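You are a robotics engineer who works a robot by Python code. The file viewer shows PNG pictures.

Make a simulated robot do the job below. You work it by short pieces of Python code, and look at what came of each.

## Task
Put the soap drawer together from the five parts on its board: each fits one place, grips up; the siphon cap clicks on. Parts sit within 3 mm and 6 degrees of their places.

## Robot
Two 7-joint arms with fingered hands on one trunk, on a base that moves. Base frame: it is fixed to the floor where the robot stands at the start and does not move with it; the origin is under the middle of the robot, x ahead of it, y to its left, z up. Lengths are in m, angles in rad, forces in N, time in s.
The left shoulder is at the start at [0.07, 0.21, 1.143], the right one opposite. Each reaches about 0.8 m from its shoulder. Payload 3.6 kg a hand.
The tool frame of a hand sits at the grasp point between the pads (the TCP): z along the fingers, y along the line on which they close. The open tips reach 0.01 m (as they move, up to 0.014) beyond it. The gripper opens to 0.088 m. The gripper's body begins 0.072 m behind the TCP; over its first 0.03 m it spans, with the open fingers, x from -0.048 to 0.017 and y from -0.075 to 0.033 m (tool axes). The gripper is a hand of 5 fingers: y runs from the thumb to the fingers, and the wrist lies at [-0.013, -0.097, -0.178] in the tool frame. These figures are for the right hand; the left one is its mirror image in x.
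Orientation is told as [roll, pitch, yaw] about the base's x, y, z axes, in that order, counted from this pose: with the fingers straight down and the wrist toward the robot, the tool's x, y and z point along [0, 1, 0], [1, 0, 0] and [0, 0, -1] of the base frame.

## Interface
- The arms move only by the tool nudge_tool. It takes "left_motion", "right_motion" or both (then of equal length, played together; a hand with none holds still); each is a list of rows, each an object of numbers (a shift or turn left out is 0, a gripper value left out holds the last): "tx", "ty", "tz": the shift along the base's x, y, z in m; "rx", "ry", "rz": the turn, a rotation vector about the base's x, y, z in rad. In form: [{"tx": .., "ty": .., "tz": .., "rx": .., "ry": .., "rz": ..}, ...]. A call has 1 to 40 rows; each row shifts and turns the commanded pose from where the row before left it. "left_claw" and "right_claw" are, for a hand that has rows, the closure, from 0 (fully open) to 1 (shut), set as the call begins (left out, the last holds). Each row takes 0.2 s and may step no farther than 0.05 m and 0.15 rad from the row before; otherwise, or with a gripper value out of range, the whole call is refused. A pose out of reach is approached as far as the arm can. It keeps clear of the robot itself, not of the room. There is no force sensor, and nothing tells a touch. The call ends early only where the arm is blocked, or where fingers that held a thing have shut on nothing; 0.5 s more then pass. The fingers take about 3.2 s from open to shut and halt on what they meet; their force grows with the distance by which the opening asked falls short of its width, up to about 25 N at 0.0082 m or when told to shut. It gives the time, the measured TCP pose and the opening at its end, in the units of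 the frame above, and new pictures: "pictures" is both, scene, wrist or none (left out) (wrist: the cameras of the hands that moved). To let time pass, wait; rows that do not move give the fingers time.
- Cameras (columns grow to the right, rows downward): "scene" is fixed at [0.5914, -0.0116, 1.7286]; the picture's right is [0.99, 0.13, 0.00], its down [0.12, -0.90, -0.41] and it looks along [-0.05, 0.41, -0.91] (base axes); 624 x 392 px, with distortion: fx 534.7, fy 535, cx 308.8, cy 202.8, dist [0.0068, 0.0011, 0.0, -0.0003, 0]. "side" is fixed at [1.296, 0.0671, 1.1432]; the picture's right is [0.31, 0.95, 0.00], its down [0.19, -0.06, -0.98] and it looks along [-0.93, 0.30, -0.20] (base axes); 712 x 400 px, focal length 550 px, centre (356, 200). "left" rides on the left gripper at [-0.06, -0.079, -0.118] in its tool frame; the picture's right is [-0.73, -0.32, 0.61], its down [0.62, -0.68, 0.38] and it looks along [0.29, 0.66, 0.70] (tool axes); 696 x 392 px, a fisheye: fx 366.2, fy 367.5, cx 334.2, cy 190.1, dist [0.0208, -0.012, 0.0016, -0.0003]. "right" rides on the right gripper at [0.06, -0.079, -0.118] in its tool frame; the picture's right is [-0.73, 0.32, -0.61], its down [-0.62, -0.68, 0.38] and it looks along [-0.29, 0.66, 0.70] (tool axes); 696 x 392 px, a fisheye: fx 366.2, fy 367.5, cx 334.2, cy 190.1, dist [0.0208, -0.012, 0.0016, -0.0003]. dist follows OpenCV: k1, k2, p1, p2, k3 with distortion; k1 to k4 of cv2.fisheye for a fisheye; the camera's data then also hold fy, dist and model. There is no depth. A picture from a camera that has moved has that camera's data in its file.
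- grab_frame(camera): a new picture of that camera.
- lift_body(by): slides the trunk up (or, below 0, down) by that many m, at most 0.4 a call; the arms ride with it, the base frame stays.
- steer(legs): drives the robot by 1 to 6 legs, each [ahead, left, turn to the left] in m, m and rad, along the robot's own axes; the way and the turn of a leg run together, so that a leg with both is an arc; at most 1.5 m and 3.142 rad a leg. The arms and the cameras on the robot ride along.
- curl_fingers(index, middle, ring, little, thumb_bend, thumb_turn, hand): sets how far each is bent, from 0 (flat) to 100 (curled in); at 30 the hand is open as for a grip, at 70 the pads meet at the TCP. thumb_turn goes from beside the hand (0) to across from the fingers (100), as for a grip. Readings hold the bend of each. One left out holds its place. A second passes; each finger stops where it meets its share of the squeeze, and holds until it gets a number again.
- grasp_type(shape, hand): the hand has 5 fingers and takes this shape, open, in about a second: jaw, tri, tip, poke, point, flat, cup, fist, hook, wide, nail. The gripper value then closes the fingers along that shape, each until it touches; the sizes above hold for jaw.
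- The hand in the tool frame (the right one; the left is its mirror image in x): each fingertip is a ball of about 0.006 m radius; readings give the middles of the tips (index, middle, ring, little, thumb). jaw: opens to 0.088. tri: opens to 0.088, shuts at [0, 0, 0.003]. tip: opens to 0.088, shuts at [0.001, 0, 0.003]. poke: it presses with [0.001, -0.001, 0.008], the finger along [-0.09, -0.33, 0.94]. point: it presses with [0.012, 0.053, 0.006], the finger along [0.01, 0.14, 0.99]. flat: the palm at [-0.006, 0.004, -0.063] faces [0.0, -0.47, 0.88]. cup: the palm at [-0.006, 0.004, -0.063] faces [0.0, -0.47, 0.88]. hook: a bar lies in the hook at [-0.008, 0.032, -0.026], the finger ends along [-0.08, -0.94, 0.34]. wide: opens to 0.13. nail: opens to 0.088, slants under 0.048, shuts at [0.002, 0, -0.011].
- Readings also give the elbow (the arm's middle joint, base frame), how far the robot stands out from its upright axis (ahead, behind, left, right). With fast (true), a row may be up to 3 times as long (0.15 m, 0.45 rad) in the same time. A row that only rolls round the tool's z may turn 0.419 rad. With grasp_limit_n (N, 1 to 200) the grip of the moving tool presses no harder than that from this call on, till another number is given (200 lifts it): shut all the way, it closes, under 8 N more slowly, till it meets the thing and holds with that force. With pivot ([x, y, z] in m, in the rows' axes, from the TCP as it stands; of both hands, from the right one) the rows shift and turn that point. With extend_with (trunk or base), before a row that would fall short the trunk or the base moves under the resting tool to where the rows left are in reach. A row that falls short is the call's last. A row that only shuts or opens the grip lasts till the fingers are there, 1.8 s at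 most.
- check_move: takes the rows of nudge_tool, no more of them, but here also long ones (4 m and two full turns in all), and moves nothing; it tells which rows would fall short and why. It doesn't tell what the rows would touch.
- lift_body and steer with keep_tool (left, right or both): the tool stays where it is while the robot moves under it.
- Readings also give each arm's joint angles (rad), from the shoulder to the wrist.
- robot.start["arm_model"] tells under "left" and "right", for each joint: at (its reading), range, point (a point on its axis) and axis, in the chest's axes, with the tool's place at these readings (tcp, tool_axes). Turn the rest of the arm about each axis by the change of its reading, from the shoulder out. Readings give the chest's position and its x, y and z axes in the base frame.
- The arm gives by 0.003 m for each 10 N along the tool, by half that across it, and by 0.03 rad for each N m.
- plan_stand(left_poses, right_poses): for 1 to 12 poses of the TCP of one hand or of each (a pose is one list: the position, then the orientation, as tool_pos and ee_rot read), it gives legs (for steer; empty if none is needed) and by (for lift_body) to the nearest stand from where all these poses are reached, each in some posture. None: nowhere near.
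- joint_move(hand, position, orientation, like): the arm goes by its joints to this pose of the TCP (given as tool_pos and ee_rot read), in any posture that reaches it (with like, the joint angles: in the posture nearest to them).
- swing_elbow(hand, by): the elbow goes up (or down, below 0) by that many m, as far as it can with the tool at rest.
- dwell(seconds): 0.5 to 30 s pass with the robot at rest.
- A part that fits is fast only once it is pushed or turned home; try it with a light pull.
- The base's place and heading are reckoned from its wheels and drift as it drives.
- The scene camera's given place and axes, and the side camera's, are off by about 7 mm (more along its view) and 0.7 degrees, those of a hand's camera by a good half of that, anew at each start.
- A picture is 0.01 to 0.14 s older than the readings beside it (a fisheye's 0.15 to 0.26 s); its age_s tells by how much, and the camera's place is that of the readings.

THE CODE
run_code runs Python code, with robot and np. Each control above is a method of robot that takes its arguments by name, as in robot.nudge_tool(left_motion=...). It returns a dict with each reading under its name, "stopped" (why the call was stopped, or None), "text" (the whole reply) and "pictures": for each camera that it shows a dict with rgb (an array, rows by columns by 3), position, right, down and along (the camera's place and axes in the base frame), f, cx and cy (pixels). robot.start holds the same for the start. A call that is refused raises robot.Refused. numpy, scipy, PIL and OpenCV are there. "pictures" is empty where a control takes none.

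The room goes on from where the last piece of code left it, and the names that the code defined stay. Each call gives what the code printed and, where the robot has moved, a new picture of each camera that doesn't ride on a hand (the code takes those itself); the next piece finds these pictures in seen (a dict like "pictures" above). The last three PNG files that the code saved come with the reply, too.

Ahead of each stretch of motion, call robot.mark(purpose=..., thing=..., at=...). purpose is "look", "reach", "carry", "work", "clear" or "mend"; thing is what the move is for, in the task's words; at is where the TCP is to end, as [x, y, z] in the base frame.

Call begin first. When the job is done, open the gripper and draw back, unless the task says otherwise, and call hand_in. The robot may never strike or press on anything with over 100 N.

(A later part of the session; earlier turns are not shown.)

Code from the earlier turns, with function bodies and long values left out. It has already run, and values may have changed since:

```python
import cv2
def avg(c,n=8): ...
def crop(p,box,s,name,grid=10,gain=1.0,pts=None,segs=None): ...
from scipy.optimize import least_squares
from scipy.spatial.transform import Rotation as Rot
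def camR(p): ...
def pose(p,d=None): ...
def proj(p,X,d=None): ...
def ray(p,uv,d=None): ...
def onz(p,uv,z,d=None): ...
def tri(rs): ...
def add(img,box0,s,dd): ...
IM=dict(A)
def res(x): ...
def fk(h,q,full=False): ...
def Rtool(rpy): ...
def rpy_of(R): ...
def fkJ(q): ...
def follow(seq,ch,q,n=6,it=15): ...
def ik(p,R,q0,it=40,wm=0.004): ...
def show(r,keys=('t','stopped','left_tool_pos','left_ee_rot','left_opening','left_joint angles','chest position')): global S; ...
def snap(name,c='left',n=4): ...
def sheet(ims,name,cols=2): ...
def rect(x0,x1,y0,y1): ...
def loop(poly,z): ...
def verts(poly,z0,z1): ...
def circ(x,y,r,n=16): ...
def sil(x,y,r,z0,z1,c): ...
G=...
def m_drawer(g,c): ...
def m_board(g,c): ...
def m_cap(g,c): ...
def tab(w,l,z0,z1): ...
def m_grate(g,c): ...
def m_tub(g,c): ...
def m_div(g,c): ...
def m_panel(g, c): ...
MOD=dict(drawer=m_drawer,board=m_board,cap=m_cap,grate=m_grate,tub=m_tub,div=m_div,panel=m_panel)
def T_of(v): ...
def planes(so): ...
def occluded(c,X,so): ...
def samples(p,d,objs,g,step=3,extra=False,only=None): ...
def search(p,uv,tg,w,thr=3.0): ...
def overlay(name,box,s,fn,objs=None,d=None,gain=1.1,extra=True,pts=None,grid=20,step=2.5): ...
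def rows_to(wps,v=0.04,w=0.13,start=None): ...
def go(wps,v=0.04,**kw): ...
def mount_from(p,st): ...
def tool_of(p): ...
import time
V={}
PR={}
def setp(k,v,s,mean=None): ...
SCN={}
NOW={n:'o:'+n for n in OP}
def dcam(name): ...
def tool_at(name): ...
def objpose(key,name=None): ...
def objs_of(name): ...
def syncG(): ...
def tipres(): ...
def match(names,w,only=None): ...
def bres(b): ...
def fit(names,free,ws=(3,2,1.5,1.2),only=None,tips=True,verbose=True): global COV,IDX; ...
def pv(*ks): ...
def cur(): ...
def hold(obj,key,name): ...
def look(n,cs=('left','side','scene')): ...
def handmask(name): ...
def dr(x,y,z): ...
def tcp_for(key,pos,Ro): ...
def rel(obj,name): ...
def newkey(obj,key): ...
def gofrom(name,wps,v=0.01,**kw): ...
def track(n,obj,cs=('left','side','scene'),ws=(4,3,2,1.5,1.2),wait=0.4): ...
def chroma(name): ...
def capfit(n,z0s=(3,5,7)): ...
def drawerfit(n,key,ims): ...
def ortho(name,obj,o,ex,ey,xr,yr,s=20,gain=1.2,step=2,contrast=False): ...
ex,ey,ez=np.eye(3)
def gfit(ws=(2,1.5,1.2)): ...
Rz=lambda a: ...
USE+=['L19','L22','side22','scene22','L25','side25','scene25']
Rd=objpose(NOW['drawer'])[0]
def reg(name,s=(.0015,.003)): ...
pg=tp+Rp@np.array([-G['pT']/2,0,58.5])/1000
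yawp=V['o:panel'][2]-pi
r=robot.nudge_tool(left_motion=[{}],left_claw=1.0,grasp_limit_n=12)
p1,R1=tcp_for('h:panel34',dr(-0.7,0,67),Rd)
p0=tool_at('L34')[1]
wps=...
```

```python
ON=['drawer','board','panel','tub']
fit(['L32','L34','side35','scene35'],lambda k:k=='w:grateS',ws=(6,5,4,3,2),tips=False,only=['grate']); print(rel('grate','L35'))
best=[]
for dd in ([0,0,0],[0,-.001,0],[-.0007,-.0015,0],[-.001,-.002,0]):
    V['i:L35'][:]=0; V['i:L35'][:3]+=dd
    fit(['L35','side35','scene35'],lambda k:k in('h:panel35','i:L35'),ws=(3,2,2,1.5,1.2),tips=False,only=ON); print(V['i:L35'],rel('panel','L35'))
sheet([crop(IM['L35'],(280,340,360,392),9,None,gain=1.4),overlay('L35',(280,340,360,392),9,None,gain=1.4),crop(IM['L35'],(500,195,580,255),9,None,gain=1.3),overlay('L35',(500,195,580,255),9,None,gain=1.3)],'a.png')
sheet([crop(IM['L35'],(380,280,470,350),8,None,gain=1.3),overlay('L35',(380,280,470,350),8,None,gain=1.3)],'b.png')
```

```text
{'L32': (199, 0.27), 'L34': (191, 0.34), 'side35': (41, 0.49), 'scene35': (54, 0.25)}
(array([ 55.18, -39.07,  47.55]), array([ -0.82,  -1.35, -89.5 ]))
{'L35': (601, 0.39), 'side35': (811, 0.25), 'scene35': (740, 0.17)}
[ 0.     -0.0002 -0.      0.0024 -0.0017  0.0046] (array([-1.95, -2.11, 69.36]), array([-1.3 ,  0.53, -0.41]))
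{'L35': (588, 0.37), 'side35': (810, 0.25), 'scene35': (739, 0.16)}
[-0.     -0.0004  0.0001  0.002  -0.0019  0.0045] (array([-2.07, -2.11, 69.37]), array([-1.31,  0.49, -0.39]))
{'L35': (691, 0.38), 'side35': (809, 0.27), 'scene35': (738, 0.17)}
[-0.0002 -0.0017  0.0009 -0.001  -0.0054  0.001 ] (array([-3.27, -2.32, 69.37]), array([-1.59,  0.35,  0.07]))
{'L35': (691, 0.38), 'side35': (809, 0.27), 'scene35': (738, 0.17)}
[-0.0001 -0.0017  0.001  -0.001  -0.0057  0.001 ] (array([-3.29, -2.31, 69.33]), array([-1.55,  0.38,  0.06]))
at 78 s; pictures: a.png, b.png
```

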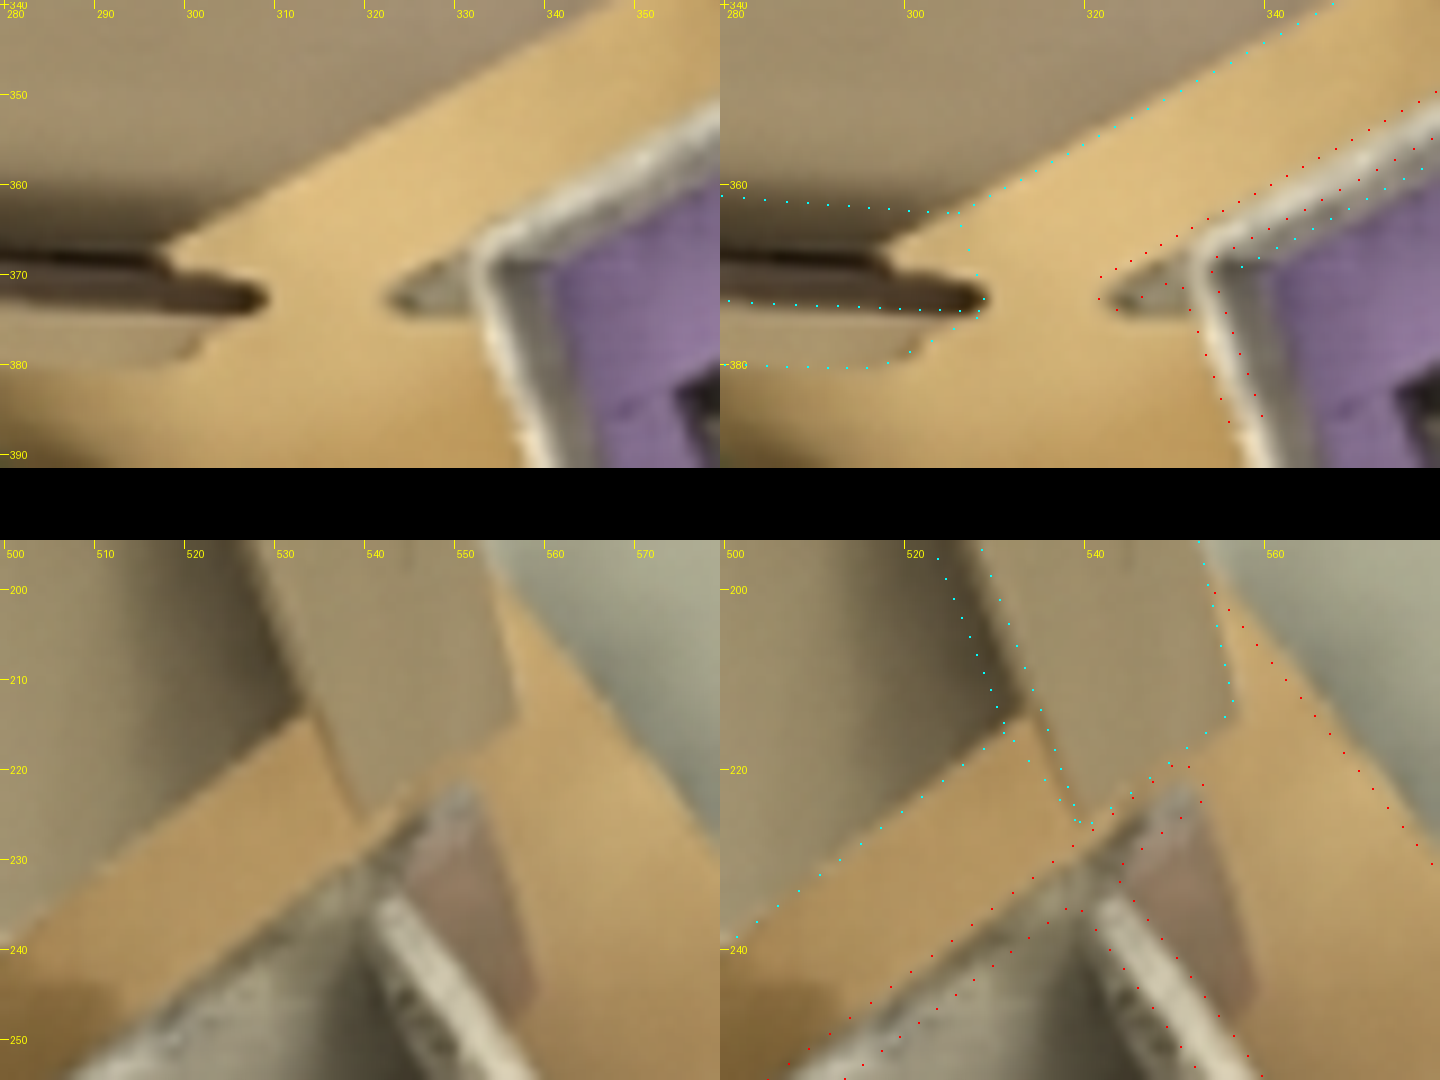

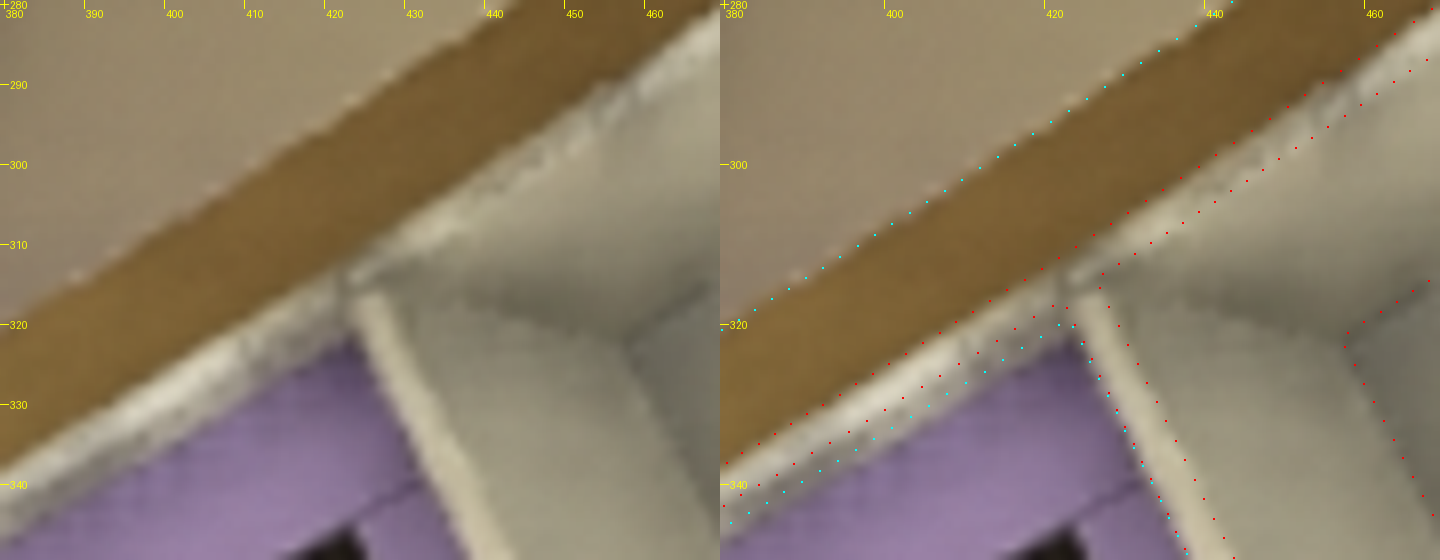

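```python
_md=m_drawer
def m_drawer2(g,c):
    dist=np.linalg.norm(np.array(c)-[110,0,50]); b=g['db'] if dist<340 else 0.0
    h=dict(g); h['dL']-=2*b; h['dW']-=2*b; h['dt']-=2*b
    for k in ('dxc','dpx','dxs'): h[k]-=b
    E,So,X=_md(h,np.array(c)-[b,0,0]); sh=lambda L:[((p[0]+b,p[1],p[2]),(q[0]+b,q[1],q[2])) for p,q in L]
    return sh(E),[([(x+b,y) for x,y in po],a,z) for po,a,z in So],sh(X)
G['db']=0.35; setp('g:db',[0.35],0.3); MOD['drawer']=m_drawer2
for n in ('L32','L34','L35','side35','scene35','side32','scene32'): SCN[n].pop('grate',None)
gkey=NOW.pop('grate')
USE+=['L12','L21','L32','L34','L35','side35','scene35']
for k in list(PR):
    if k.startswith('i:L'): PR[k]=(PR[k][0],np.array([.001]*3+[.003]*3))
gfit((1.5,1.5,1.2,1.2)); pv('c:left','z0','o:drawer3','h:panel35','i:L35'); print({k:round(float(v),2) for k,v in G.items()}); print(rel('panel','L35'))
sheet([ortho(n,'panel',(0,0,G['pch']),ex,ey,(-6,14),(70,93),s=16,contrast=True) for n in ('L9','L12','L34','L35')]+[ortho(n,'drawer',(0,0,G['dH']),ex,ey,(-6,14),(-90,-67),s=16,contrast=True) for n in ('L9','L12','L34','L35')],'b.png',4)
sheet([ortho(n,'panel',(0,-76.5,0),ex,ez,(-6,16),(-4,54),s=14,contrast=True) for n in ('L9','L10','L34','L35')],'a.png',4)
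```

```text
{'scene': (1053, 0.15), 'side': (1061, 0.21), 'left': (1095, 0.2), 'right': (700, 0.19), 'L2': (1087, 0.18), 'L3': (1635, 0.19), 'L4': (1156, 0.19), 'L5': (380, 0.28), 'L6': (348, 0.26), 'L9': (1337, 0.21), 'side9': (1007, 0.21), 'scene9': (935, 0.17), 'L10': (1313, 0.25), 'L15': (940, 0.18), 'L18': (1122, 0.19), 'side18': (1022, 0.24), 'scene18': (1010, 0.18), 'L19': (1087, 0.17), 'L22': (502, 0.19), 'side22': (878, 0.22), 'scene22': (693, 0.17), 'L25': (1088, 0.27), 'side25': (901, 0.23), 'scene25': (885, 0.15), 'L12': (985, 0.24), 'L21': (998, 0.22), 'L32': (1129, 0.21), 'L34': (1127, 0.21), 'L35': (705, 0.28), 'side35': (888, 0.25), 'scene35': (799, 0.17)}
c:left [ 0.0004 -0.0004  0.0016 -0.0017 -0.0008  0.0035] +- [0.0003 0.0003 0.0004 0.0013 0.001  0.0014]
z0 [0.8329] +- [0.0005]
o:drawer3 [ 0.5815  0.446  -0.0188] +- [0.0004 0.0004 0.0017]
h:panel35 [-0.0094  0.002  -0.0581 -0.0243  0.008   3.1238] +- [0.0003 0.0003 0.0004 0.0024 0.0026 0.0022]
i:L35 [-0.0001 -0.0009  0.0007  0.0003 -0.0056  0.    ] +- [0.0005 0.0005 0.0005 0.0017 0.0018 0.0015]
{'dL': 220.41, 'dW': 150.26, 'dH': 54.47, 'dt': 3.17, 'dym': -3.43, 'dxc': 110.35, 'dfl': 7.13, 'dzf': 3.0, 'dpx': 70.24, 'dpy': -38.44, 'dpr': 3.79, 'dpz': 35.87, 'dxs': 130.6, 'dgap': 5.2, 'drw': 2.0, 'drd': 3.8, 'drz': 52.0, 'dlz': 48.0, 'dld': 4.0, 'dll': 10.0, 'dch': 20.03, 'bL': 298.48, 'bW': 438.2, 'cR': 9.69, 'cH': 37.59, 'gL': 103.99, 'gW': 65.73, 'gT': 2.7, 'gtw': 9.15, 'gtl': 22.95, 'gth': 23.28, 'tL': 104.14, 'tW': 65.68, 'tH': 43.67, 'tt': 2.96, 'tch': 19.77, 'ttw': 9.55, 'ttl': 27.18, 'tth': 67.13, 'vW': 73.1, 'vH': 45.8, 'vT': 3.11, 'vtw': 6.57, 'vtl': 30.84, 'vth': 70.33, 'pL': 179.41, 'pT': 17.59, 'pH': 68.49, 'pco': 87.11, 'pci': 76.41, 'pcd': 7.14, 'pch': 49.58, 'db': 0.27}
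(array([-3.11, -2.22, 69.39]), array([-1.4 ,  0.57,  0.01]))
at 78 s; pictures: b.png, a.png
```

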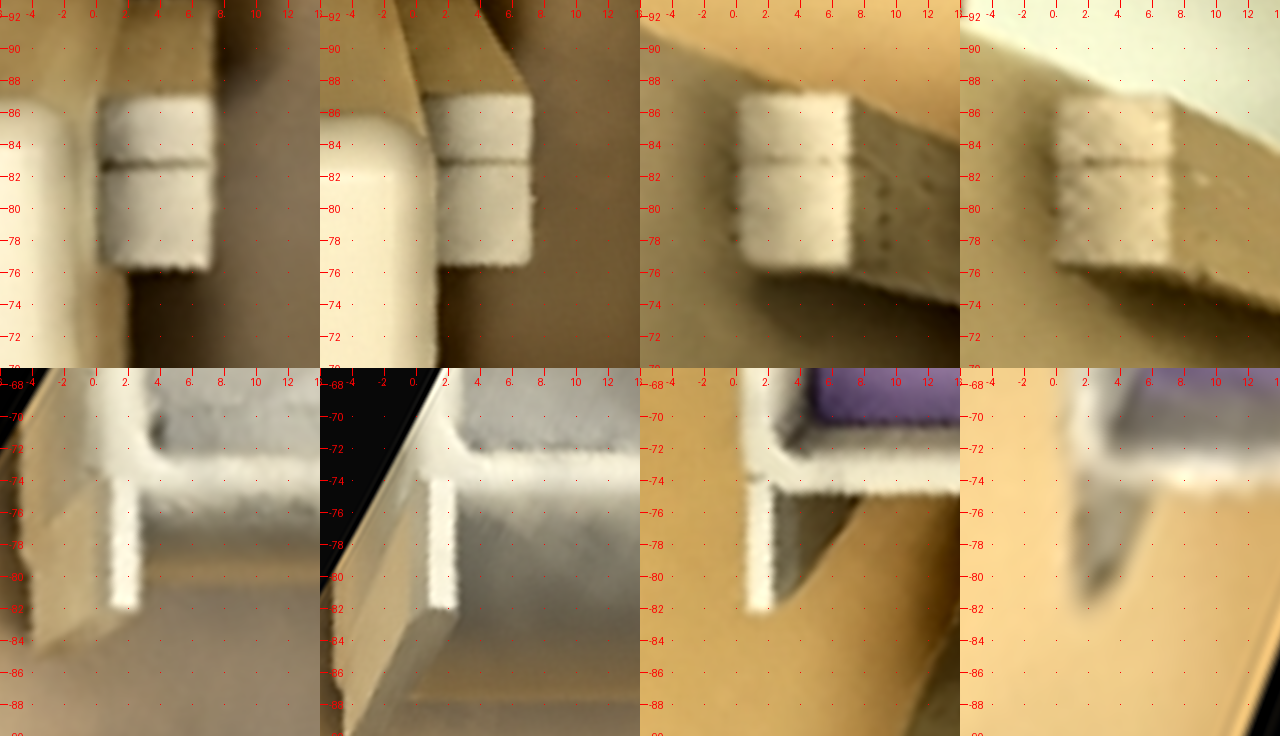

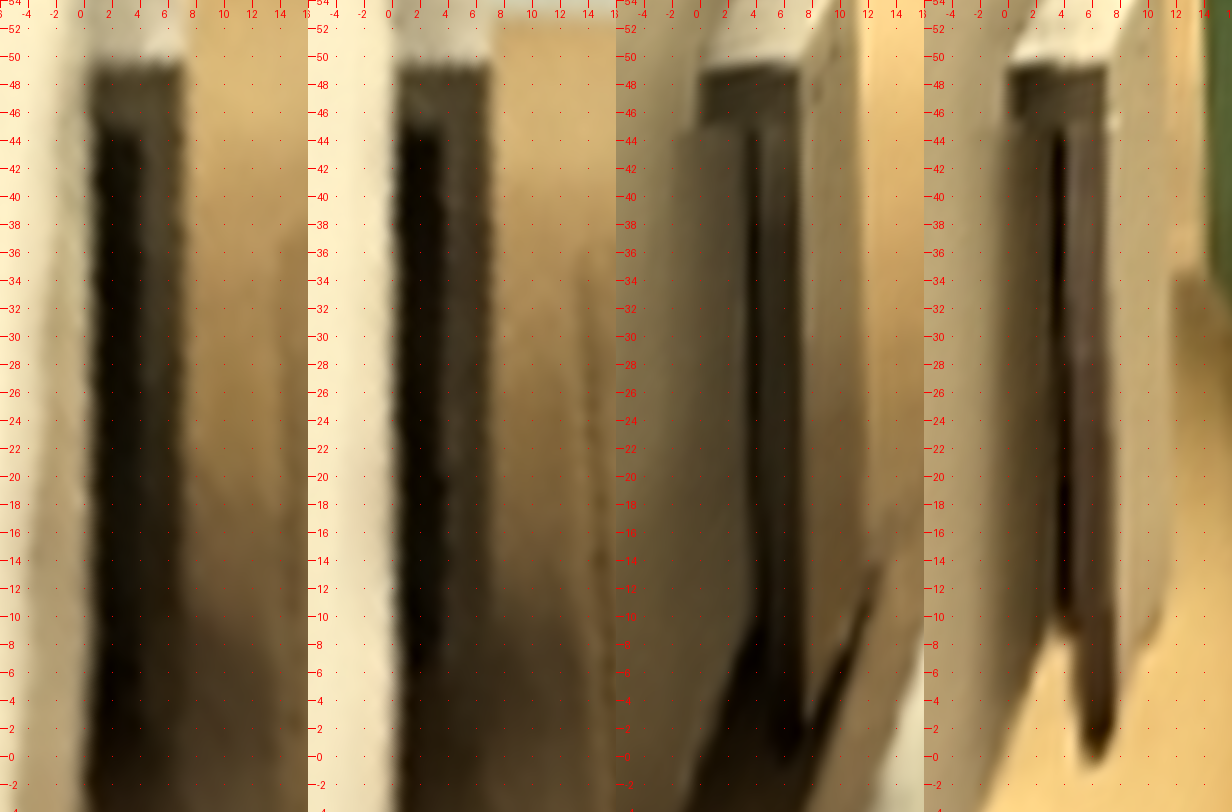

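```python
Rd=objpose(NOW['drawer'])[0]
p1,R1=tcp_for('h:panel35',dr(-1.0,0,65),Rd)
gofrom('L35',[(p1,R1,0.004),(p1-[0,0,0.0065],R1,0.0035)])
def ends(name):
    Ro,to=objpose(SCN[name]['panel'],name); R,t=objpose(SCN[name]['drawer'],name)
    return [np.round(R.T@(Ro@np.array([0,s*.08,0])+to-t)*1000-[0,s*80,0],2) for s in (1,-1)]
def ptrack(n,obj='panel',w0=3):
    key='h:%s%d'%(obj,n); v0=V[NOW[obj]].copy(); newkey(obj,key); nm=look(n); ik_='i:L%d'%n; out=[]
    for dd in ([0,0,0],[0,-.0015,0],[0,.0015,0],[.0015,0,0],[-.0015,0,0],[-.0015,-.0015,0],[.0015,.0015,0]):
        V[ik_][:]=0; V[ik_][:3]+=dd; V[key][:]=v0
        fit(nm,lambda k:k in(key,ik_),ws=(w0,3,2,2,1.5,1.2),tips=False,verbose=False)
        sc=sum(np.sum(np.exp(-.5*(bres(b)/.5)**2)) for b in match(nm,1.5)); out.append((sc,V[ik_].copy(),V[key].copy(),rel(obj,nm[0])))
    out.sort(key=lambda a:-a[0]); V[ik_][:]=out[0][1]; V[key][:]=out[0][2]
    for o in out[:7:2]: print(round(o[0]),*o[3])
    print(V[key],V[ik_],'tcp',tool_at(nm[0])[1])
```

```text
{'t': 78.9, 'stopped': None, 'left_tool_pos': [0.5719, 0.4471, 0.9486], 'left_ee_rot': [-0.026, 0.007, -3.141], 'left_opening': 0.0101, 'left_joint angles': [1.429, 0.74, -2.229, 1.457, 1.955, -1.333, -2.574], 'chest position': [0.1886, 0.1559, 1.3796]}
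at 79 s; pictures: scene, side
```

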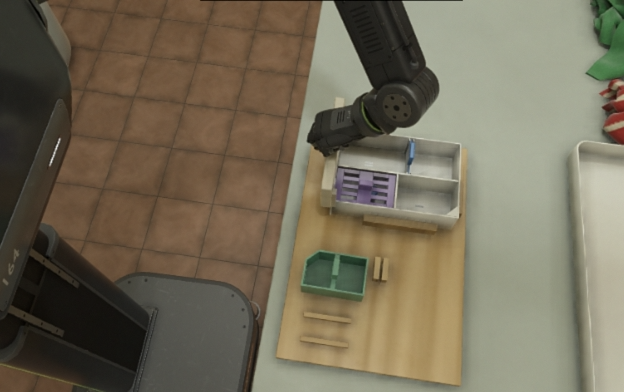

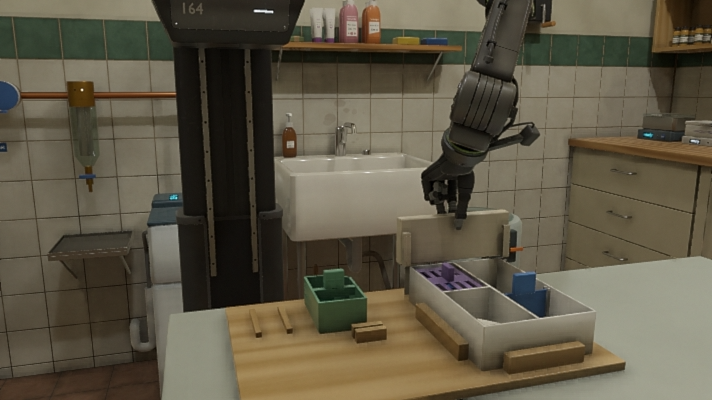

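```python
ptrack(36); print(ends('L36'))
def pshow(n):
    L='L%d'%n
    sheet([crop(IM[L],(270,340,350,392),9,None,gain=1.4),overlay(L,(270,340,350,392),9,None,gain=1.4),crop(IM[L],(500,190,580,250),9,None,gain=1.3),overlay(L,(500,190,580,250),9,None,gain=1.3)],'a.png')
    sheet([overlay('side%d'%n,(380,190,530,310),5.5,None,gain=1.4,extra=False),overlay('scene%d'%n,(295,85,385,220),5,None,gain=1.2,extra=False)],'b.png')
pshow(36)
```

```text
1883 [ 2.04  0.29 57.64] [ 0.01  0.14 -0.47]
1879 [ 1.71  0.23 57.57] [-0.05  0.05 -0.36]
1850 [ 3.89  0.17 57.77] [ 0.08  0.16 -0.32]
1722 [ 2.83 -1.62 58.88] [-0.83 -0.21 -0.07]
[-0.0093  0.002  -0.0578 -0.0211  0.011   3.121 ] [ 0.0009 -0.0007  0.001   0.0024 -0.0006  0.0043] tcp [0.5737 0.4469 0.9485]
[array([ 2.69,  0.29, 57.65]), array([ 1.39,  0.3 , 57.63])]
at 79 s; pictures: a.png, b.png
```

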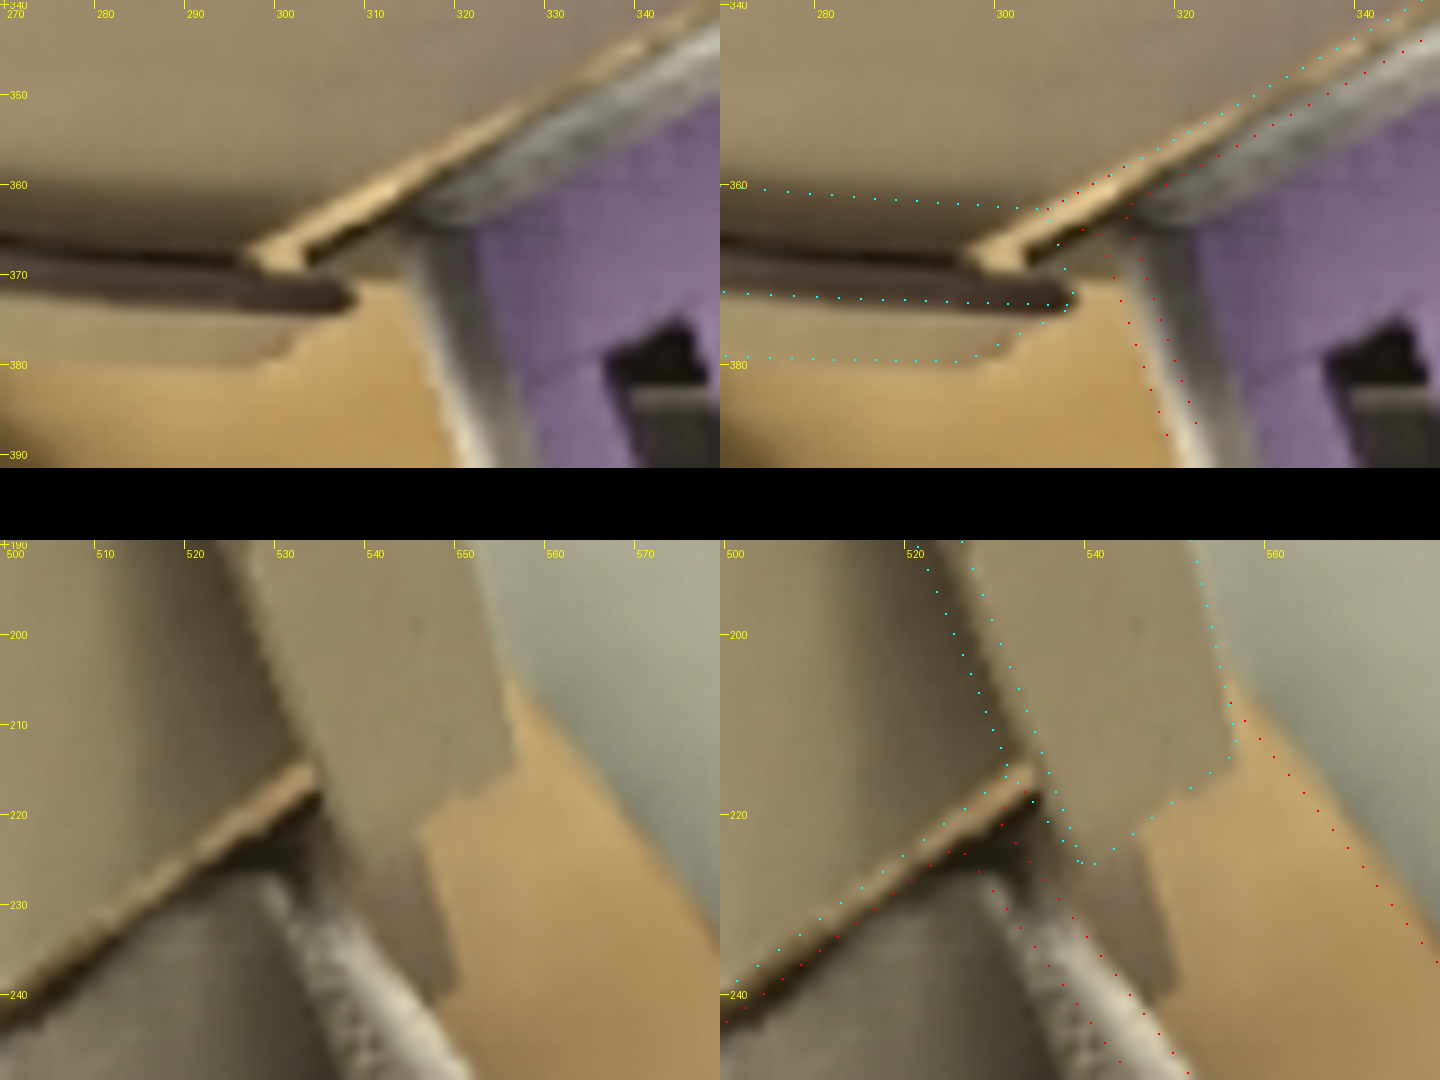

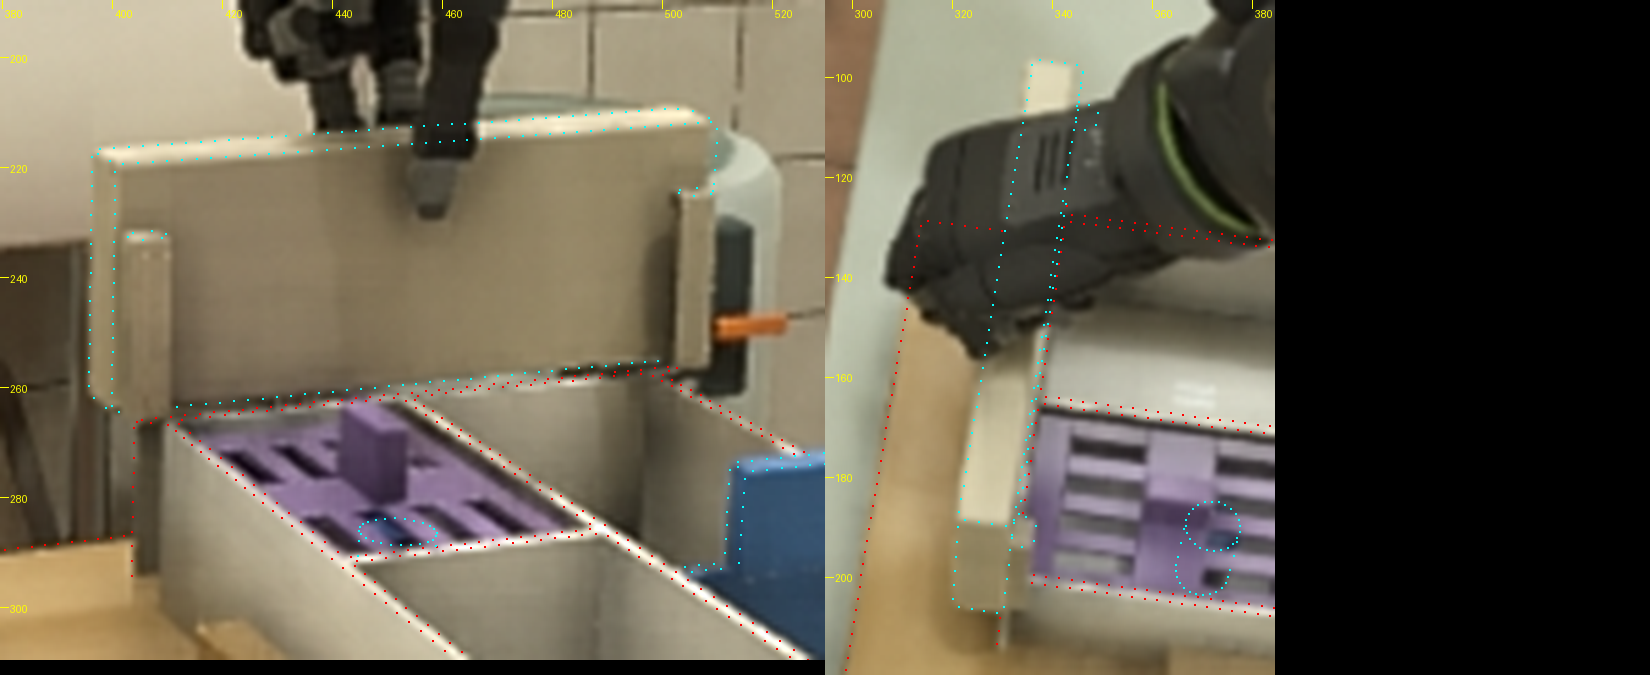

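```python
def fixedfit(n,obj='panel'):
    nm=['side%d'%n,'scene%d'%n]; old={k:SCN[k][obj] for k in nm}; Ro,to=objpose(old[nm[0]],nm[0]); key='w:tmp'
    for dx in (0,-.0015):
        setp(key,np.r_[to+[dx,0,0],Rot.from_matrix(Ro).as_euler('xyz')],np.array([.01]*3+[.1]*3))
        for k in nm: SCN[k][obj]=key
        fit(nm,lambda k:k==key,ws=(2.5,2,1.5,1.2),tips=False,only=[obj],verbose=False); print('fixed cams',n,*rel(obj,nm[0]))
    for k in nm: SCN[k][obj]=old[k]
fixedfit(35); fixedfit(36)
REG=[([(345,372),(424,326),(448,388),(350,388)],50.2),([(490,350),(560,300),(600,385),(510,388)],3.0),([(610,325),(628,308),(672,375),(650,388)],18.0),([(330,5),(640,5),(545,110),(500,80),(400,150)],-832.9)]
def klt(a,b,regs,show=True):
    ga,gb=[np.clip(np.asarray(IM[k]['rgb']).mean(2),0,255).astype(np.float32) for k in (a,b)]
    Xs=[];us=[]
    for po,z in regs:
        m=np.zeros(ga.shape,np.uint8); cv2.fillPoly(m,[np.array(po)],255); m[-8:]=0; m[:8]=0
        f=cv2.goodFeaturesToTrack(ga,14,0.08,6,mask=m)
        for uv in f.reshape(-1,2): Xs.append(onz(IM[a],uv,V['z0'][0]+z/1000,dcam(a))); us.append(uv)
    key='i:'+b
    for it in range(2):
        M=[]
        for X,uv in zip(Xs,us):
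            ub=proj(IM[b],X,dcam(b))[0]
            if not(12<ub[0]<684 and 12<ub[1]<384): continue
            J=np.array([proj(IM[a],onz(IM[b],ub+e,X[2],dcam(b)),dcam(a))[0]-uv for e in ([1,0],[0,1])]).T
            g=np.arange(-6,6.01,.25); gx_,gy_=np.meshgrid(g,g)
            T=cv2.remap(ga,(uv[0]+J[0,0]*gx_+J[0,1]*gy_).astype(np.float32),(uv[1]+J[1,0]*gx_+J[1,1]*gy_).astype(np.float32),cv2.INTER_CUBIC,borderMode=cv2.BORDER_REPLICATE)
            g=np.arange(-13,13.01,.25); gx_,gy_=np.meshgrid(g,g)
            Sx=cv2.remap(gb,(ub[0]+gx_).astype(np.float32),(ub[1]+gy_).astype(np.float32),cv2.INTER_CUBIC,borderMode=cv2.BORDER_REPLICATE)
            _,mx,_,loc=cv2.minMaxLoc(cv2.matchTemplate(Sx,T,cv2.TM_CCOEFF_NORMED))
            if mx>0.88: M.append((X,ub+np.array(loc)*.25-7))
        X=np.array([m[0] for m in M]); U=np.array([m[1] for m in M])
        s=least_squares(lambda d:np.r_[((proj(IM[b],X,V['c:left']+d)-U)/.3).ravel(),d/np.array([.002]*3+[.006]*3)],V[key],loss='cauchy',x_scale=.001); V[key][:]=s.x
    if show: print('klt',len(M),np.unique(np.round(X[:,2],3),return_counts=True),np.median(np.abs(s.fun[:-6]))*.3,V[key])
klt('L35','L36',REG)
V['h:panel36'][:]=V['h:panel35']; print(rel('panel','L36'),ends('L36'))
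fit(['L36'],lambda k:k=='h:panel36',ws=(1.5,1.2),tips=False,only=['panel']); print(V['h:panel36'],rel('panel','L36'),ends('L36'))
pshow(36)
```

```text
fixed cams 35 [-2.36 -1.99 69.17] [-1.18  0.85 -0.23]
fixed cams 35 [-2.36 -1.98 69.14] [-1.19  0.81 -0.23]
fixed cams 36 [ 1.38  0.22 57.47] [-0.09 -0.04 -0.08]
fixed cams 36 [-1.41  0.59 56.86] [-0.23  1.21  0.72]
klt 30 (array([0.   , 0.836, 0.851, 0.883]), array([13,  4,  3, 10])) 0.053797860752439426 [ 0.0007 -0.0018  0.0023  0.0003 -0.0048 -0.001 ]
(array([ 0.37, -0.1 , 57.13]), array([-0.19,  0.1 ,  0.07])) [array([ 0.28, -0.1 , 56.87]), array([ 0.46, -0.1 , 57.39])]
{'L36': (294, 0.25)}
[-0.0094  0.0019 -0.0577 -0.0199  0.0105  3.1205] (array([ 0.42, -0.03, 57.51]), array([ 0.07,  0.25, -0.12])) [array([ 0.58, -0.03, 57.6 ]), array([ 0.26, -0.03, 57.42])]
at 79 s; pictures: a.png, b.png
```

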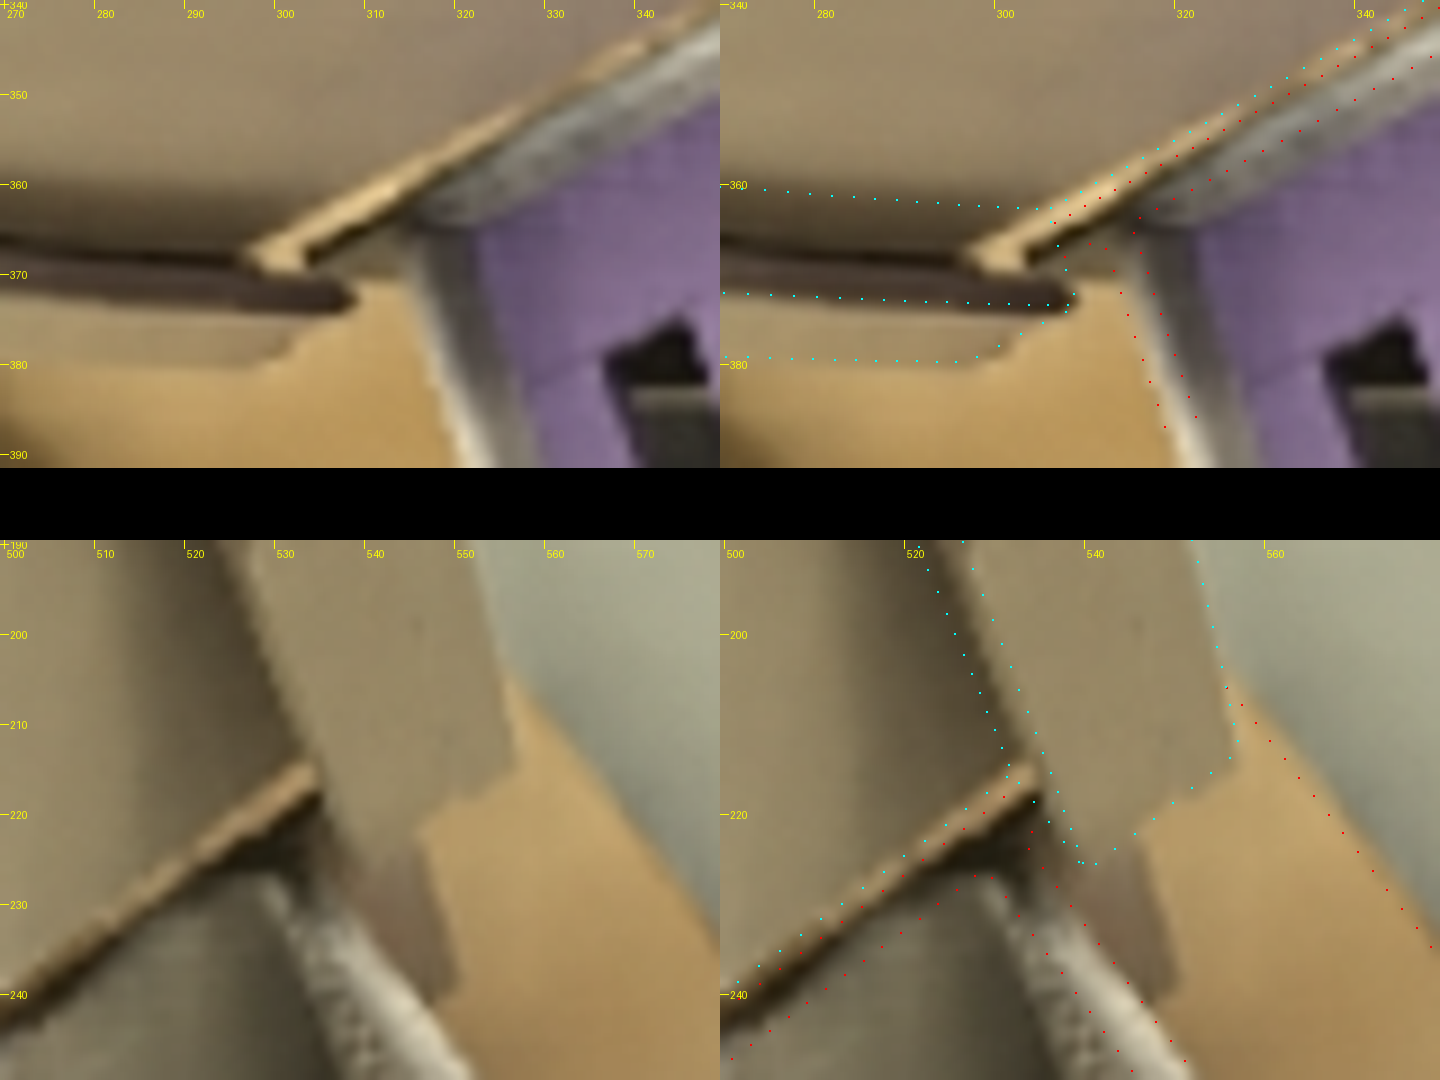

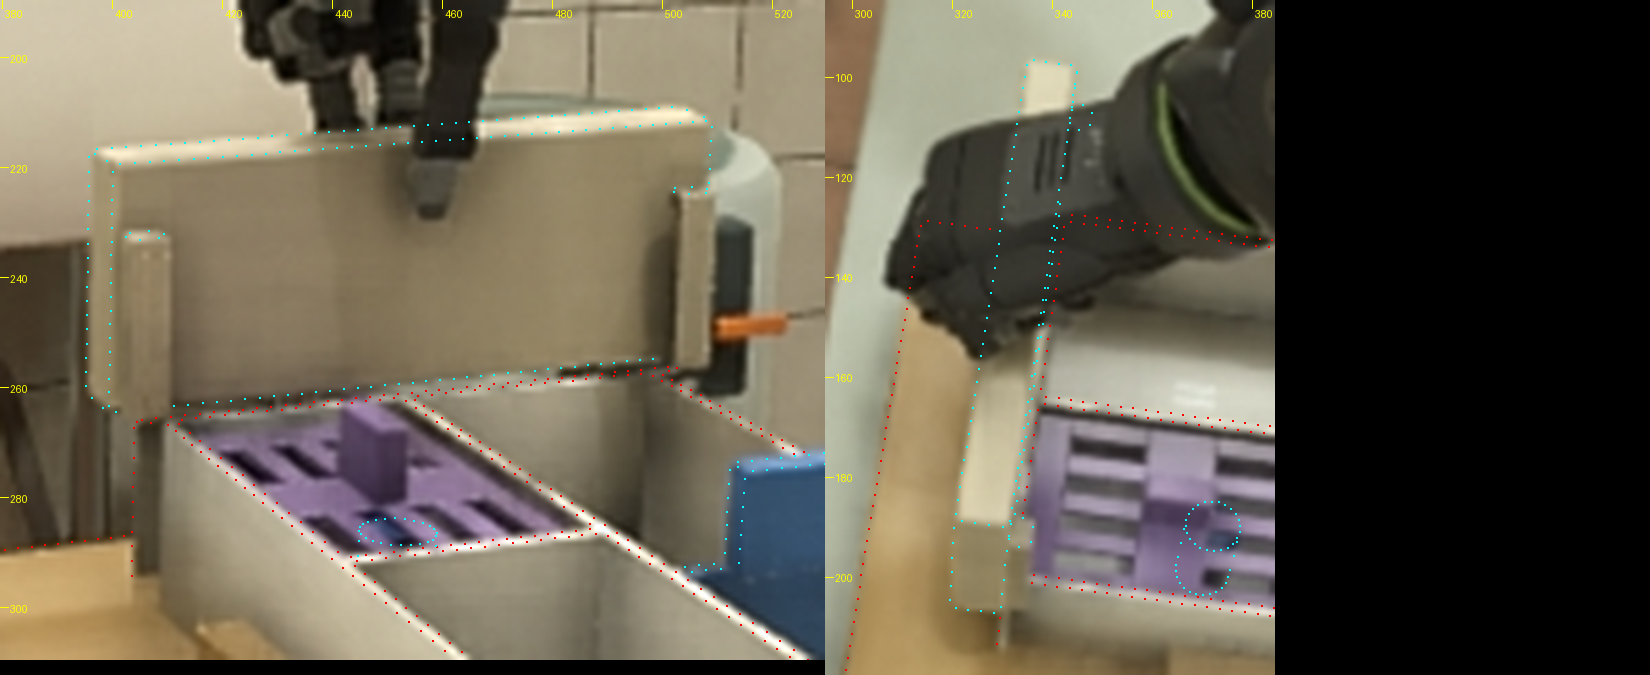

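```python
r=robot.nudge_tool(left_motion=[dict(tx=-0.0016,tz=-0.001)]); show(r)
def ktrack(n,ref,obj='panel',regs=REG):
    key='h:%s%d'%(obj,n); newkey(obj,key); nm=look(n); V['i:L%d'%n][:]=V['i:'+ref]*0.5
    klt(ref,nm[0],regs)
    fit([nm[0]],lambda k:k==key,ws=(5,3,2,1.5,1.2),tips=False,only=[obj]); print(V[key],rel(obj,nm[0]),ends(nm[0]),tool_at(nm[0])[1])
```

```text
{'t': 79.4, 'stopped': None, 'left_tool_pos': [0.5709, 0.4439, 0.9469], 'left_ee_rot': [-0.026, 0.007, -3.141], 'left_opening': 0.0101, 'left_joint angles': [1.426, 0.74, -2.229, 1.461, 1.953, -1.33, -2.571], 'chest position': [0.1886, 0.1558, 1.3796]}
at 79 s; pictures: scene, side
```

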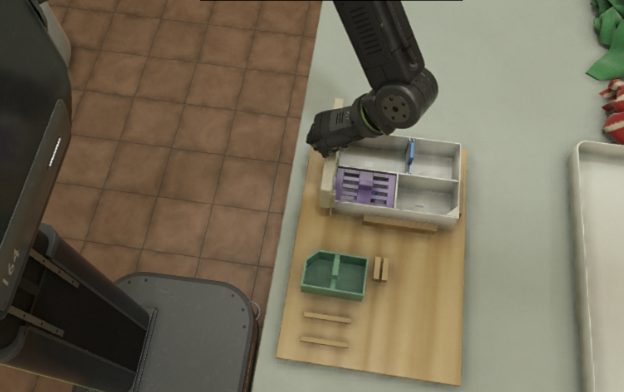

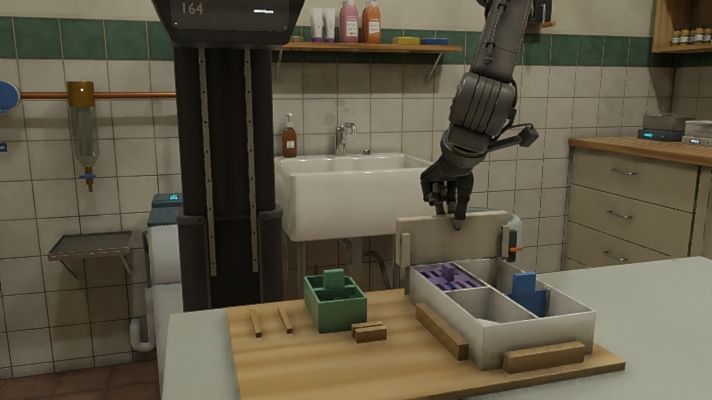

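```python
ktrack(37,'L35'); pshow(37)
```

```text
klt 30 (array([0.   , 0.836, 0.851, 0.883]), array([13,  4,  3, 10])) 0.1549569616586766 [ 0.0014  0.0002  0.0003 -0.     -0.0043 -0.0005]
{'L37': (292, 0.23)}
[-0.0094  0.0019 -0.0578 -0.0202  0.0109  3.1206] (array([ 0.15, -0.33, 56.04]), array([ 0.05,  0.23, -0.1 ])) [array([ 0.3 , -0.33, 56.11]), array([ 0.01, -0.33, 55.97])] [0.5719 0.4462 0.9468]
at 79 s; pictures: a.png, b.png
```

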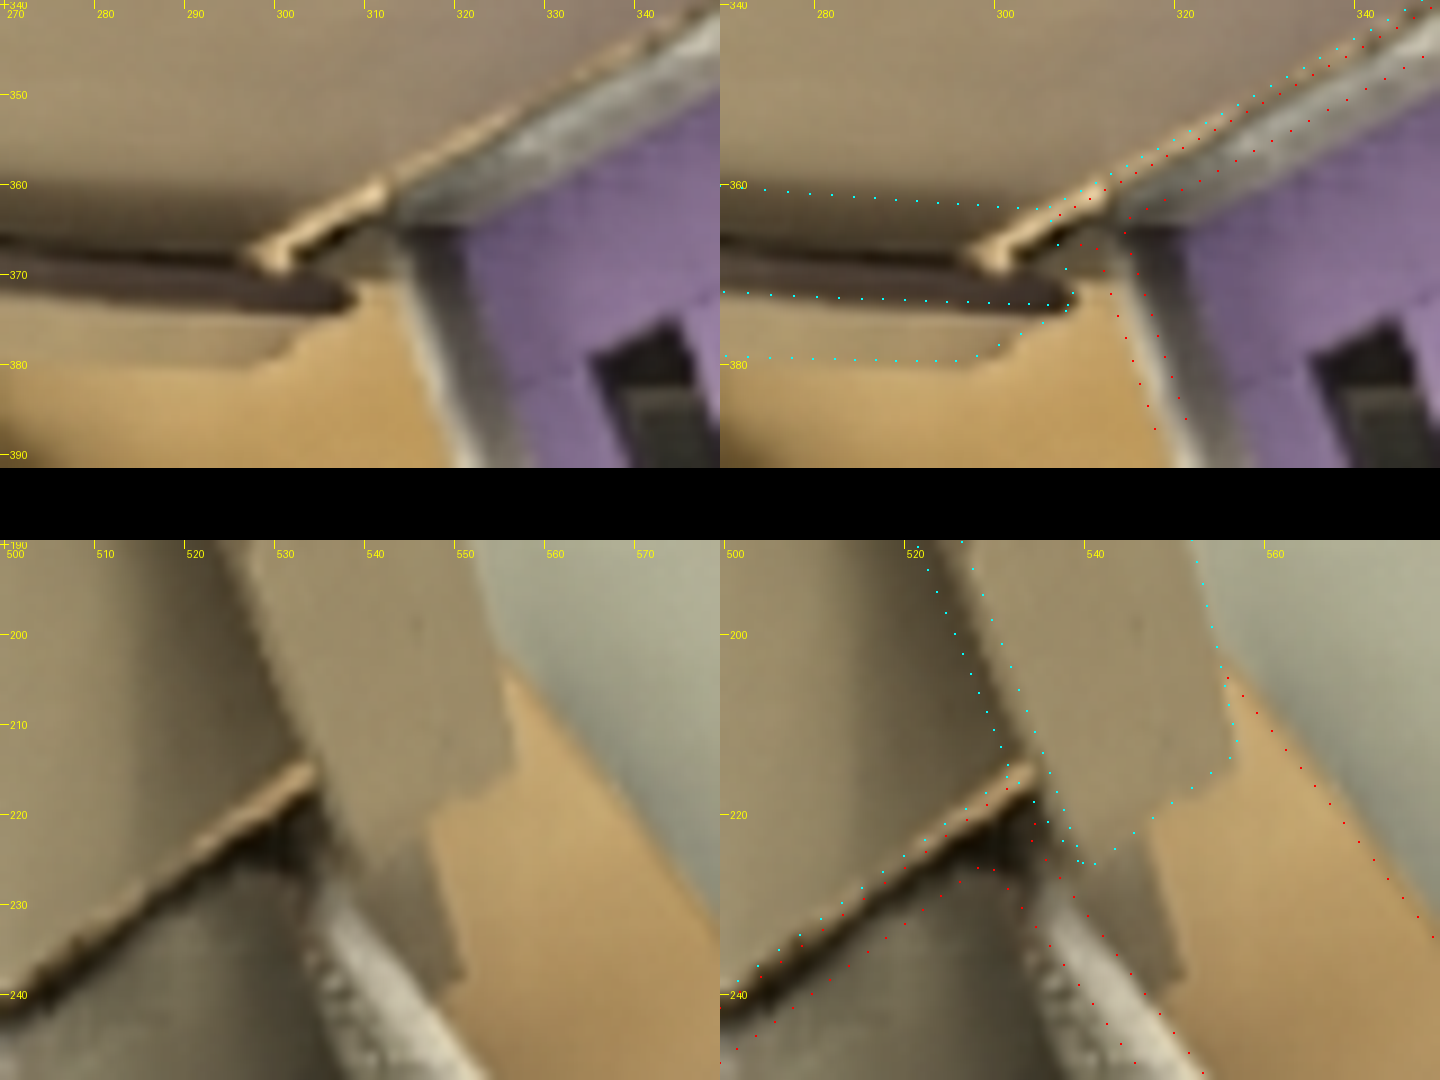

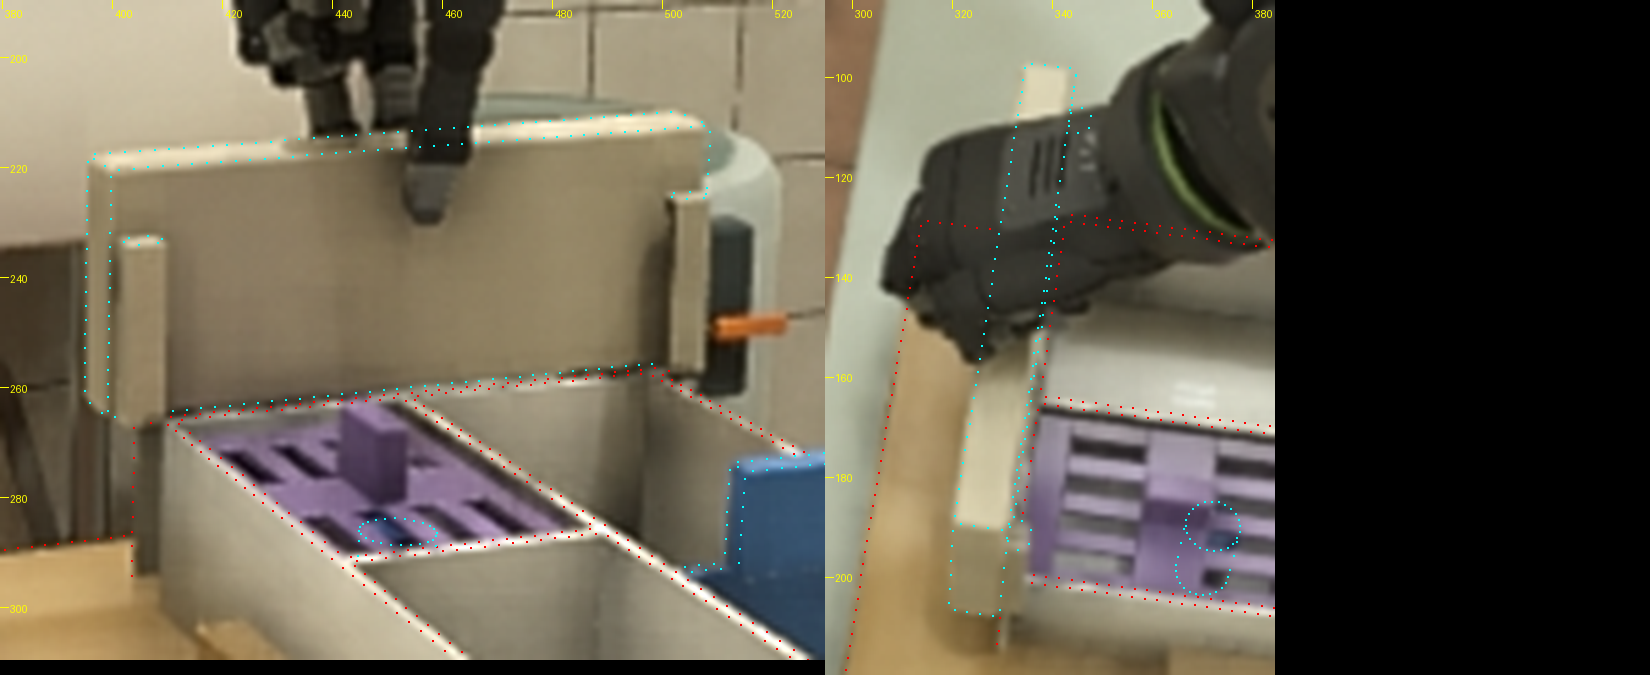

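```python
r=robot.nudge_tool(left_motion=[dict(tx=-0.0007,ty=0.0002,tz=-0.0005)]+[dict(tz=-0.002)]*4); show(r)
time.sleep(0.5); ktrack(38,'L36'); pshow(38)
```

```text
{'t': 80.7, 'stopped': None, 'left_tool_pos': [0.5706, 0.4467, 0.9375], 'left_ee_rot': [-0.024, 0.007, -3.142], 'left_opening': 0.0101, 'left_joint angles': [1.403, 0.731, -2.225, 1.438, 1.95, -1.321, -2.581], 'chest position': [0.1886, 0.1558, 1.3796]}
klt 38 (array([0.   , 0.836, 0.851, 0.883]), array([10,  4, 12, 12])) 0.24882060055401212 [-0.0011 -0.0009  0.0016 -0.0002 -0.0021 -0.0016]
{'L38': (211, 0.24)}
[-0.0091  0.002  -0.0579 -0.0227  0.0147  3.1223] (array([-1.92, -0.  , 47.6 ]), array([0.04, 0.51, 0.08])) [array([-2.04, -0.  , 47.66]), array([-1.81, -0.  , 47.54])] [0.5702 0.4465 0.9385]
at 81 s; pictures: scene, side, a.png, b.png
```

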